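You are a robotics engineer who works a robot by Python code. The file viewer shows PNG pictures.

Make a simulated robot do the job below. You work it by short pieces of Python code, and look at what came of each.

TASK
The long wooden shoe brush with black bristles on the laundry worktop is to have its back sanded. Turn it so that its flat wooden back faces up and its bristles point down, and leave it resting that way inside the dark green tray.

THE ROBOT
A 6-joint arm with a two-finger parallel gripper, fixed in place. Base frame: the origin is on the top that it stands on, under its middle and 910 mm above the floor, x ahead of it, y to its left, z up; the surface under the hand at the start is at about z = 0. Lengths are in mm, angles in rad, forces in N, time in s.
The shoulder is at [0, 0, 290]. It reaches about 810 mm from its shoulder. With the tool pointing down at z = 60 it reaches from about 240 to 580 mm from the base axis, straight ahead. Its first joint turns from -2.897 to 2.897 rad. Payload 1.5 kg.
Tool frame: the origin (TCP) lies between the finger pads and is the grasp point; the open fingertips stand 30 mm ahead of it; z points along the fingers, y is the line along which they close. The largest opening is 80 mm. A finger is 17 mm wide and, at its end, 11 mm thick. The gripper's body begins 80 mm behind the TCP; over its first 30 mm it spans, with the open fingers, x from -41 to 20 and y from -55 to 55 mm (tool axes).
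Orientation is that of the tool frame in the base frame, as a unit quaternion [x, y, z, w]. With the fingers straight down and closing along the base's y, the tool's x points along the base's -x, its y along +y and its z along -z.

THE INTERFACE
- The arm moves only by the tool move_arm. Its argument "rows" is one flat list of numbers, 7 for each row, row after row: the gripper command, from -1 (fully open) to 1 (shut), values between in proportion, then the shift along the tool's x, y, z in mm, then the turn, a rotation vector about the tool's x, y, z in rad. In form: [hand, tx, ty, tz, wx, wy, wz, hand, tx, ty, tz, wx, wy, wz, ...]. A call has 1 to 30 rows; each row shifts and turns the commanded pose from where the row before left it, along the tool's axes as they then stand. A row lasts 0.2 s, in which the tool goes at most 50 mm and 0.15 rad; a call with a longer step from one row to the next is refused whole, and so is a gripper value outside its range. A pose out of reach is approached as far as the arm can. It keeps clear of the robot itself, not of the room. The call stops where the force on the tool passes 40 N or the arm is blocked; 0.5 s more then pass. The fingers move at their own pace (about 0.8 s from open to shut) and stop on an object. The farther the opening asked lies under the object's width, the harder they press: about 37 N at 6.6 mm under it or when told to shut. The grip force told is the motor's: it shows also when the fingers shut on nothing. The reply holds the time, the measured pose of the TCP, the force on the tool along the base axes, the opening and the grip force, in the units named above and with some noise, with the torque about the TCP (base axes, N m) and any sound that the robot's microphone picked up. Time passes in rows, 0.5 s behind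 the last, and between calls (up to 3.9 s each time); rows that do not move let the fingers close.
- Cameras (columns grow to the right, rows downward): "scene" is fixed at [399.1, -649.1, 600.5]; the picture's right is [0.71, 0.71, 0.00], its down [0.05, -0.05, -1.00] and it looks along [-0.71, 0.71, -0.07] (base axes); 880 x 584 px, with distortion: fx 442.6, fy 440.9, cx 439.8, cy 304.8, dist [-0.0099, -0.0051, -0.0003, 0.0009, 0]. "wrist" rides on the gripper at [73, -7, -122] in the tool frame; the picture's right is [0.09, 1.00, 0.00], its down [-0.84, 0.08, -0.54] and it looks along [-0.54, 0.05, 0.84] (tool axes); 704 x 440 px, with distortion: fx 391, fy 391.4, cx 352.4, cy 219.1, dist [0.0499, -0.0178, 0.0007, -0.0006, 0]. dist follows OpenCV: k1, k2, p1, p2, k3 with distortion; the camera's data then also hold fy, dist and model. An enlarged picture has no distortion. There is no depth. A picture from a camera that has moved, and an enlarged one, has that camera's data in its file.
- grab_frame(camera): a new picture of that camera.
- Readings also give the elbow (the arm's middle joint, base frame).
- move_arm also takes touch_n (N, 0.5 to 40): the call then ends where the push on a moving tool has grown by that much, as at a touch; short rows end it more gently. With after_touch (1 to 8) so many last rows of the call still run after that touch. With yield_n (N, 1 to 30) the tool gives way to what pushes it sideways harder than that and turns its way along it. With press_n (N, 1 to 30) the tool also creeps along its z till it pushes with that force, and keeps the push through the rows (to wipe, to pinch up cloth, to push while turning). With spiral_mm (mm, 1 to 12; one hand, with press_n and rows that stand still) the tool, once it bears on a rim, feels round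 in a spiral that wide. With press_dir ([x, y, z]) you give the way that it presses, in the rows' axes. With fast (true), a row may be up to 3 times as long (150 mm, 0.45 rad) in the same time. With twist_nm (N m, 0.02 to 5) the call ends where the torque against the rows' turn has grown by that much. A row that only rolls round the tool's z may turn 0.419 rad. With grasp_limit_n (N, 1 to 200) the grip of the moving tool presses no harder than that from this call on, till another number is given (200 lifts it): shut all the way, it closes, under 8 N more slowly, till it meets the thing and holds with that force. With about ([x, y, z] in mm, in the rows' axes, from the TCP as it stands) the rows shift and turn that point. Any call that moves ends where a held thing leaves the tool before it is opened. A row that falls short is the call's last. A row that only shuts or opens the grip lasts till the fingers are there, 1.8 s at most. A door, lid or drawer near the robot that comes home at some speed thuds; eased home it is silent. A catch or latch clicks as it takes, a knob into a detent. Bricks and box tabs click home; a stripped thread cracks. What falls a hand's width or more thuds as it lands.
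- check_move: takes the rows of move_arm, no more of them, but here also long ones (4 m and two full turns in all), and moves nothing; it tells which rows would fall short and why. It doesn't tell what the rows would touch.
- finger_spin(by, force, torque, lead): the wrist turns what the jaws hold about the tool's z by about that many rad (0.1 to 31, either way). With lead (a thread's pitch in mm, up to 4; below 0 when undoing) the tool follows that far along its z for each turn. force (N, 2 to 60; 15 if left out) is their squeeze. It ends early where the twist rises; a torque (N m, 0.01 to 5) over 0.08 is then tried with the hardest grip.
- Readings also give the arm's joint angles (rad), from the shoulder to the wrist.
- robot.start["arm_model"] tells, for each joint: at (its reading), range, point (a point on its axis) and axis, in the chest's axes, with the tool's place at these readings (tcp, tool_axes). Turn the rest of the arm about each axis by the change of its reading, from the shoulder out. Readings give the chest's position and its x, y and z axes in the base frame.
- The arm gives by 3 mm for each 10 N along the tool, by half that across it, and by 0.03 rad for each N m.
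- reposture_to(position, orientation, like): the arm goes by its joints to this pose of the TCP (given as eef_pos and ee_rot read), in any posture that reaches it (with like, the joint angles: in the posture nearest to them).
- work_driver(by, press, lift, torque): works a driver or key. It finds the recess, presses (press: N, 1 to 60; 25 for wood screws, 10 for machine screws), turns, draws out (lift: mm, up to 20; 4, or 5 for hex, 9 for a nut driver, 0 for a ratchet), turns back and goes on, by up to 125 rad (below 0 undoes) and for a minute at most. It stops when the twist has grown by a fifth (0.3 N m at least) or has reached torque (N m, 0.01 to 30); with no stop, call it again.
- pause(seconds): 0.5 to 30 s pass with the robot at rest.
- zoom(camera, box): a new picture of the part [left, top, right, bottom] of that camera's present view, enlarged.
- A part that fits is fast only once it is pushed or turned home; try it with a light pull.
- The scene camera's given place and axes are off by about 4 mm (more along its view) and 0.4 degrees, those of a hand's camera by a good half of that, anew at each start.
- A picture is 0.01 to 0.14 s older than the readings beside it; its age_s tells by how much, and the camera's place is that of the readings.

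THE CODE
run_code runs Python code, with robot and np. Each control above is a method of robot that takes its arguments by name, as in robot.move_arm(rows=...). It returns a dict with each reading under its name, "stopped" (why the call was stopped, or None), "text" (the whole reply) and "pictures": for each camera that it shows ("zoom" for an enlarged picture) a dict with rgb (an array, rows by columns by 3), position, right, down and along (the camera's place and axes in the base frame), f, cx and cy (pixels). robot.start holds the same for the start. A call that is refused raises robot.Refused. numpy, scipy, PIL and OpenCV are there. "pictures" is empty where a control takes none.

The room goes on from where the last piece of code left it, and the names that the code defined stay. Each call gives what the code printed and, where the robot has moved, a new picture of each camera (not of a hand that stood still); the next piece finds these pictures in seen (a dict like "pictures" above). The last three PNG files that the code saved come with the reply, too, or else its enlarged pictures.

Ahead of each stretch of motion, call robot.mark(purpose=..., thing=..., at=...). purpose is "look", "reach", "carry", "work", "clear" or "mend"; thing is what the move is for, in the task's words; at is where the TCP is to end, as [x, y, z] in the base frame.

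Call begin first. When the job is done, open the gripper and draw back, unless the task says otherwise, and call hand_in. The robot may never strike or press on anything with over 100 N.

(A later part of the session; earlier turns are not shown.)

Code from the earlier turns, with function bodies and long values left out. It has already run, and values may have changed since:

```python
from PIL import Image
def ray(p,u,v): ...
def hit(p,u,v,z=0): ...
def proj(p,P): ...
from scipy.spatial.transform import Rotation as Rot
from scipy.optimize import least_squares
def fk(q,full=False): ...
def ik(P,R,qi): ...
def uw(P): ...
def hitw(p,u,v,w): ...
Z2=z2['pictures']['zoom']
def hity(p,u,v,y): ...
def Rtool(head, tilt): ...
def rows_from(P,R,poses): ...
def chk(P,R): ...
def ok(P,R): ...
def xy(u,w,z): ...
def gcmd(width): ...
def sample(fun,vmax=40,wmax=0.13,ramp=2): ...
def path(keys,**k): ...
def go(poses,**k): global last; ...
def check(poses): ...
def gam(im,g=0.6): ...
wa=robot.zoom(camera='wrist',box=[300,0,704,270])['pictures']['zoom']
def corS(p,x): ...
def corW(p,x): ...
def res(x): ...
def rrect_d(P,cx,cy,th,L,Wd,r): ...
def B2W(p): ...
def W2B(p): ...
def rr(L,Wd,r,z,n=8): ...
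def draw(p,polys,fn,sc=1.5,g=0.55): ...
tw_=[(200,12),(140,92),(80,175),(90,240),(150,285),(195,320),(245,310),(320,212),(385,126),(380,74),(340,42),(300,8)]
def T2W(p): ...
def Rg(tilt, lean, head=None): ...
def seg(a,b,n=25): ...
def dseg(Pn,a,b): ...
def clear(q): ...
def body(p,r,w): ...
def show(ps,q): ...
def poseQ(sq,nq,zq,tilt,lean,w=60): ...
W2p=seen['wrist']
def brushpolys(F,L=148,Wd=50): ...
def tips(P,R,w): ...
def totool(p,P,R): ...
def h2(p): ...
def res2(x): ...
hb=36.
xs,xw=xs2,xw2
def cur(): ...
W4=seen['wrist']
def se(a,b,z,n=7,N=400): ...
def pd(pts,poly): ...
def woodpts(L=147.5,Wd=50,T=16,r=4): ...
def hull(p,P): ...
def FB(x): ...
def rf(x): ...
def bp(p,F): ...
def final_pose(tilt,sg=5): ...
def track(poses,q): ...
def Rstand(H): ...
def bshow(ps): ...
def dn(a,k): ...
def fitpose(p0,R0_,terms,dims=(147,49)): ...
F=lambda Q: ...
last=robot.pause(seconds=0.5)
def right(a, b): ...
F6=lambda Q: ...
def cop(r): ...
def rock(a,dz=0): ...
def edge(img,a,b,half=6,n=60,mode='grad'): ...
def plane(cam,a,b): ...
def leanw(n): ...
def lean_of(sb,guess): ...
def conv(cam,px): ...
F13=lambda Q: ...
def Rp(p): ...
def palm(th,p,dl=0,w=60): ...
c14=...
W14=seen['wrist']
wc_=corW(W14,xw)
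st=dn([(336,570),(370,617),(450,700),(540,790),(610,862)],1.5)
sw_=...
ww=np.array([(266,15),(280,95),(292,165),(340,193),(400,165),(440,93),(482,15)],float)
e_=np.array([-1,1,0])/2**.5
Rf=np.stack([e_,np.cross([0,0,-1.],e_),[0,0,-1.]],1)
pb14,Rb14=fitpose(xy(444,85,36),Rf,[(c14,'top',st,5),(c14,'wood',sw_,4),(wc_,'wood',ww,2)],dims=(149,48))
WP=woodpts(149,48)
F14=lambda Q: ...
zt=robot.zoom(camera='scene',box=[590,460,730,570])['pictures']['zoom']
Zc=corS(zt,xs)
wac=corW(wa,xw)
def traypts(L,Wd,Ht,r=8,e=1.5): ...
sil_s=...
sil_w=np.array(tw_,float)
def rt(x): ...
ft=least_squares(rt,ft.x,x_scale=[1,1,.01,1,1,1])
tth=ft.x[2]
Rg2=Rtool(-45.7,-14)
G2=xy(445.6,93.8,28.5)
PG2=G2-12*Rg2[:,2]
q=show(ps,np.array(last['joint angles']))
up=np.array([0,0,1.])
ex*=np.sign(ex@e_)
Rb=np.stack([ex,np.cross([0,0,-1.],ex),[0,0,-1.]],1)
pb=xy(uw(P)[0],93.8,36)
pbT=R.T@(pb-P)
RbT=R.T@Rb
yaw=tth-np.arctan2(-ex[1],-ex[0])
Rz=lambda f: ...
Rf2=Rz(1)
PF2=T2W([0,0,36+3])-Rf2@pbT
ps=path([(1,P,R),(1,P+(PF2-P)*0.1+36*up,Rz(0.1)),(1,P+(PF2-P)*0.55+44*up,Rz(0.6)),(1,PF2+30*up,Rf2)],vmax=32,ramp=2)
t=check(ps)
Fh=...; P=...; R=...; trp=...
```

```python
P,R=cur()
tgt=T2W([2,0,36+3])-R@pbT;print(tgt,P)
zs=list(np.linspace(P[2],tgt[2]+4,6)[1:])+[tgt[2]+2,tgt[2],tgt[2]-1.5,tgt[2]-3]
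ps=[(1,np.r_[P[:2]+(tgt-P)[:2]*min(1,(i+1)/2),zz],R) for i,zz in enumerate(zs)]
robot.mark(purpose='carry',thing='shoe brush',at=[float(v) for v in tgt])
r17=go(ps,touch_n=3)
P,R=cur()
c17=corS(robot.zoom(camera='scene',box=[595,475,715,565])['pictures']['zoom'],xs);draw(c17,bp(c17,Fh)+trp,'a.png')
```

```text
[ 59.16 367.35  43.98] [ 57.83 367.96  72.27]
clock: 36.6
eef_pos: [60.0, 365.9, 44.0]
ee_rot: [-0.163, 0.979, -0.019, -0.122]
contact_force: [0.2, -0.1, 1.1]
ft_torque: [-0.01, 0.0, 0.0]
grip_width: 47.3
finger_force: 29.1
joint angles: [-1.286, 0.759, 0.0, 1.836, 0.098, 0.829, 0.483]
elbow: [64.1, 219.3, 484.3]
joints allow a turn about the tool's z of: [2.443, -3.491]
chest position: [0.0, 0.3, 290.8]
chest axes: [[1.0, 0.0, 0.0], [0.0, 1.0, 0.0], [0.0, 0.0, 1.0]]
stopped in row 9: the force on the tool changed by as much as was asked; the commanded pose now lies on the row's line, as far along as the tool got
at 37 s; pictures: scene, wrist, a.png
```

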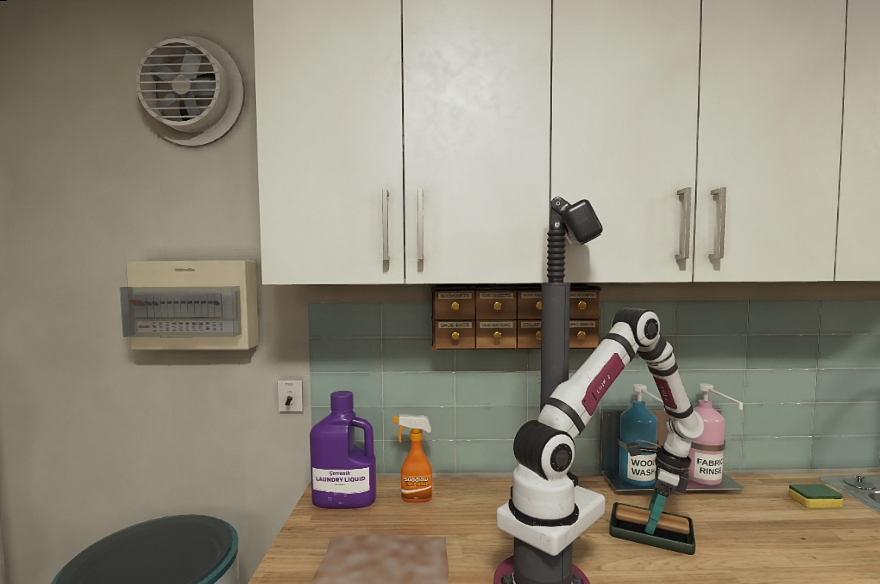

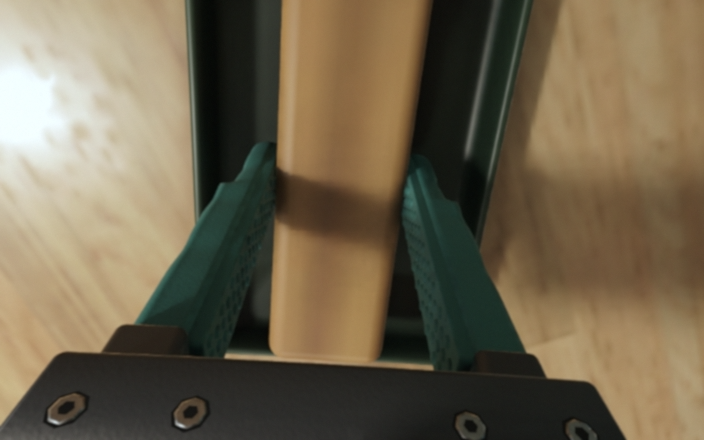

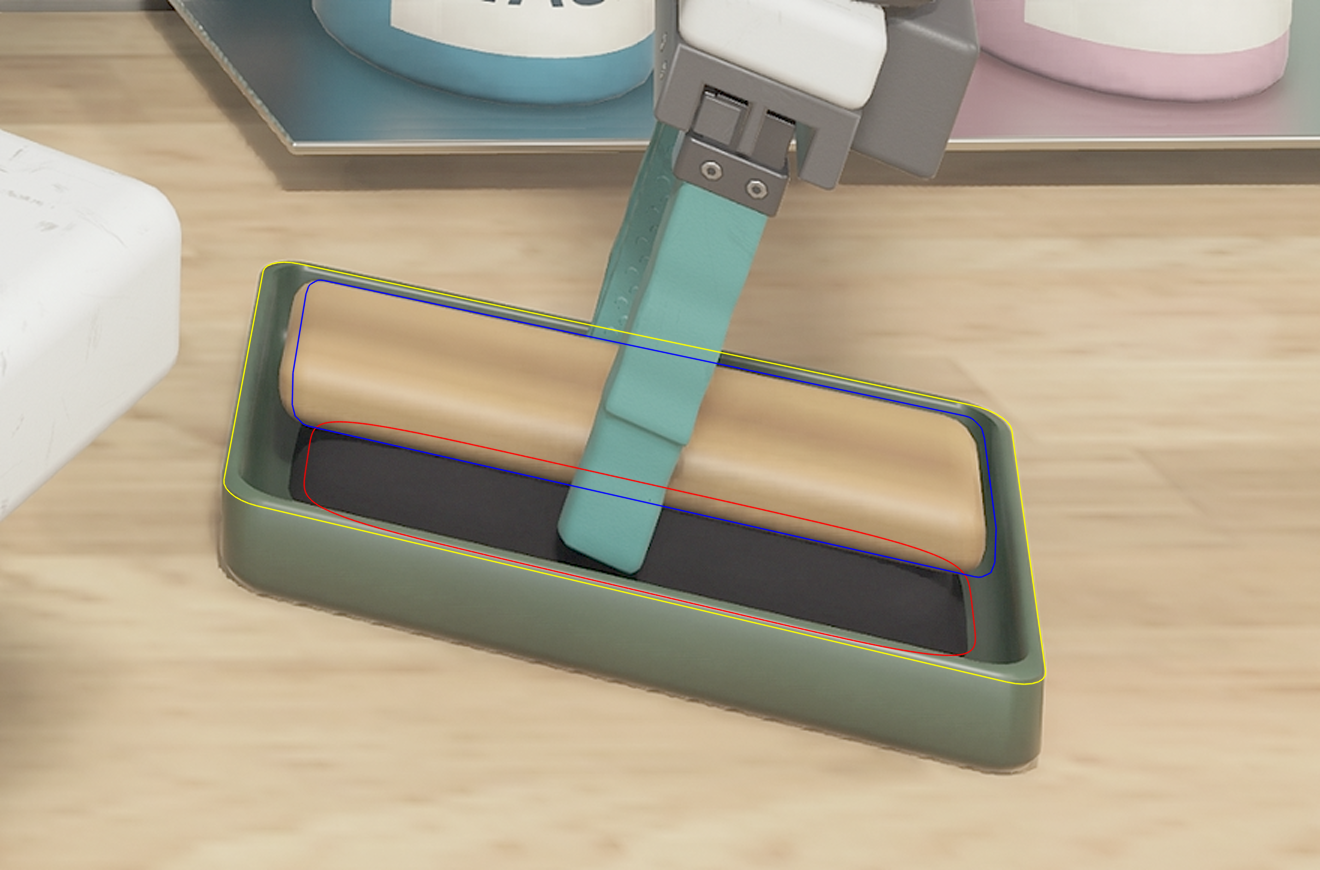

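```python
P,R=cur()
PE=xy(385,125,170)
ps=path([(gcmd(70),P,R),(gcmd(74),P-42*R[:,2],R),(-1,PE,R)],vmax=35)
show(ps,np.array(last['joint angles']));t=check(ps);print(t)
if 'every row' in t:
    robot.mark(purpose='clear',thing='shoe brush',at=[float(v) for v in PE])
    r18=go([(gcmd(70),P,R)]+ps)
    a=robot.zoom(camera='scene',box=[595,475,715,565])['pictures']['zoom'];Image.fromarray(gam(a['rgb'],0.75)).save('a.png')
    b=robot.zoom(camera='scene',box=[480,340,880,584])['pictures']['zoom'];Image.fromarray(np.vstack([Z2['rgb'],b['rgb']])).save('b.png')
```

```text
[303. 216.  55.] [-1.28  0.74  1.83  0.08  0.86  0.49] 0.0 el [197. 107. 492.] wr [352. 192. 273.] tipz 24 {'wrist': 53, 'hand': 55}
[308. 214.  75.] [-1.27  0.69  1.82  0.04  0.93  0.48] 0.0 el [189. 101. 502.] wr [357. 189. 294.] tipz 44 {'wrist': 56, 'hand': 55}
[318. 205. 104.] [-1.24  0.64  1.79 -0.02  1.03  0.46] 0.0 el [182.  89. 514.] wr [367. 180. 322.] tipz 73 {'box': 47}
[332. 190. 128.] [-1.19  0.6   1.75 -0.08  1.13  0.41] 0.0 el [178.  77. 521.] wr [381. 165. 346.] tipz 96 {'box': 54}
[348. 171. 146.] [-1.14  0.59  1.69 -0.13  1.23  0.35] 0.0 el [179.  66. 523.] wr [398. 146. 365.] tipz 115 {}
[366. 149. 160.] [-1.07  0.59  1.62 -0.18  1.32  0.28] 0.0 el [184.  55. 523.] wr [416. 124. 379.] tipz 129 {}
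[379. 133. 167.] [-1.03  0.6   1.58 -0.21  1.37  0.23] 0.0 el [188.  48. 520.] wr [428. 108. 385.] tipz 136 {}
[385. 125. 170.] [-1.01  0.61  1.55 -0.23  1.39  0.2 ] 0.0 el [191.  44. 519.] wr [434. 100. 388.] tipz 139 {}
every row is in reach
clock: 39.1
eef_pos: [184.7, 361.2, 171.6]
ee_rot: [-0.162, 0.979, -0.018, -0.122]
contact_force: [-0.3, -0.2, 0.5]
ft_torque: [-0.02, 0.04, 0.0]
grip_width: 79.1
finger_force: 0.1
joint angles: [-1.011, 0.607, 0.0, 1.55, -0.225, 1.396, 0.202]
elbow: [103.6, 165.8, 516.7]
joints allow a turn about the tool's z of: [2.793, -3.142]
chest position: [0.0, 0.3, 290.8]
chest axes: [[1.0, 0.0, 0.0], [0.0, 1.0, 0.0], [0.0, 0.0, 1.0]]
at 39 s; pictures: scene, wrist, a.png, b.png
```

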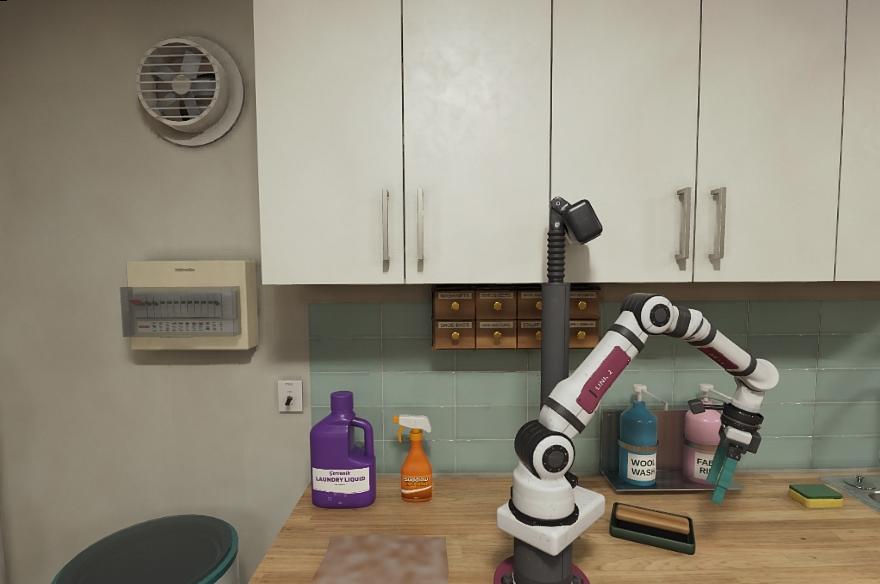

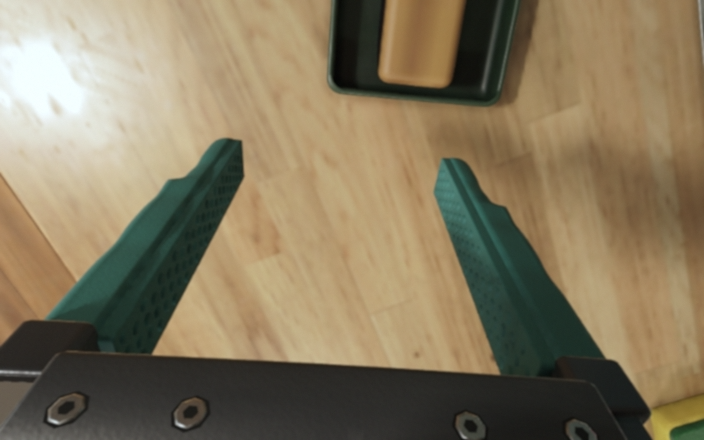

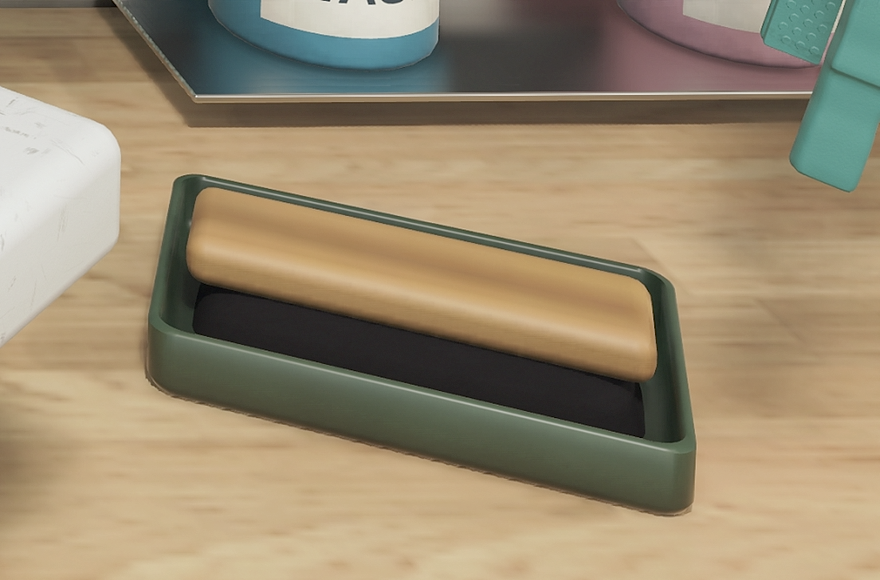

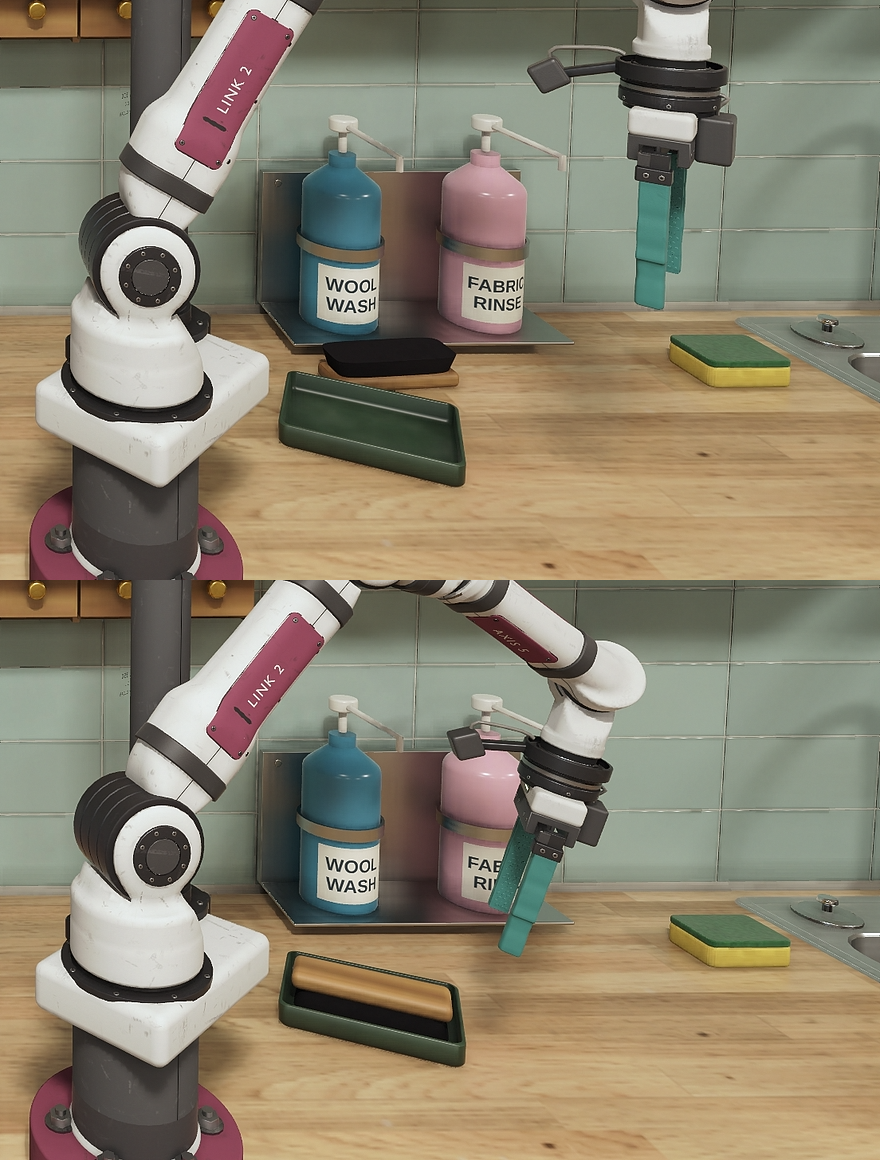

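Request:
hand_in()

```text
Handed in.
```

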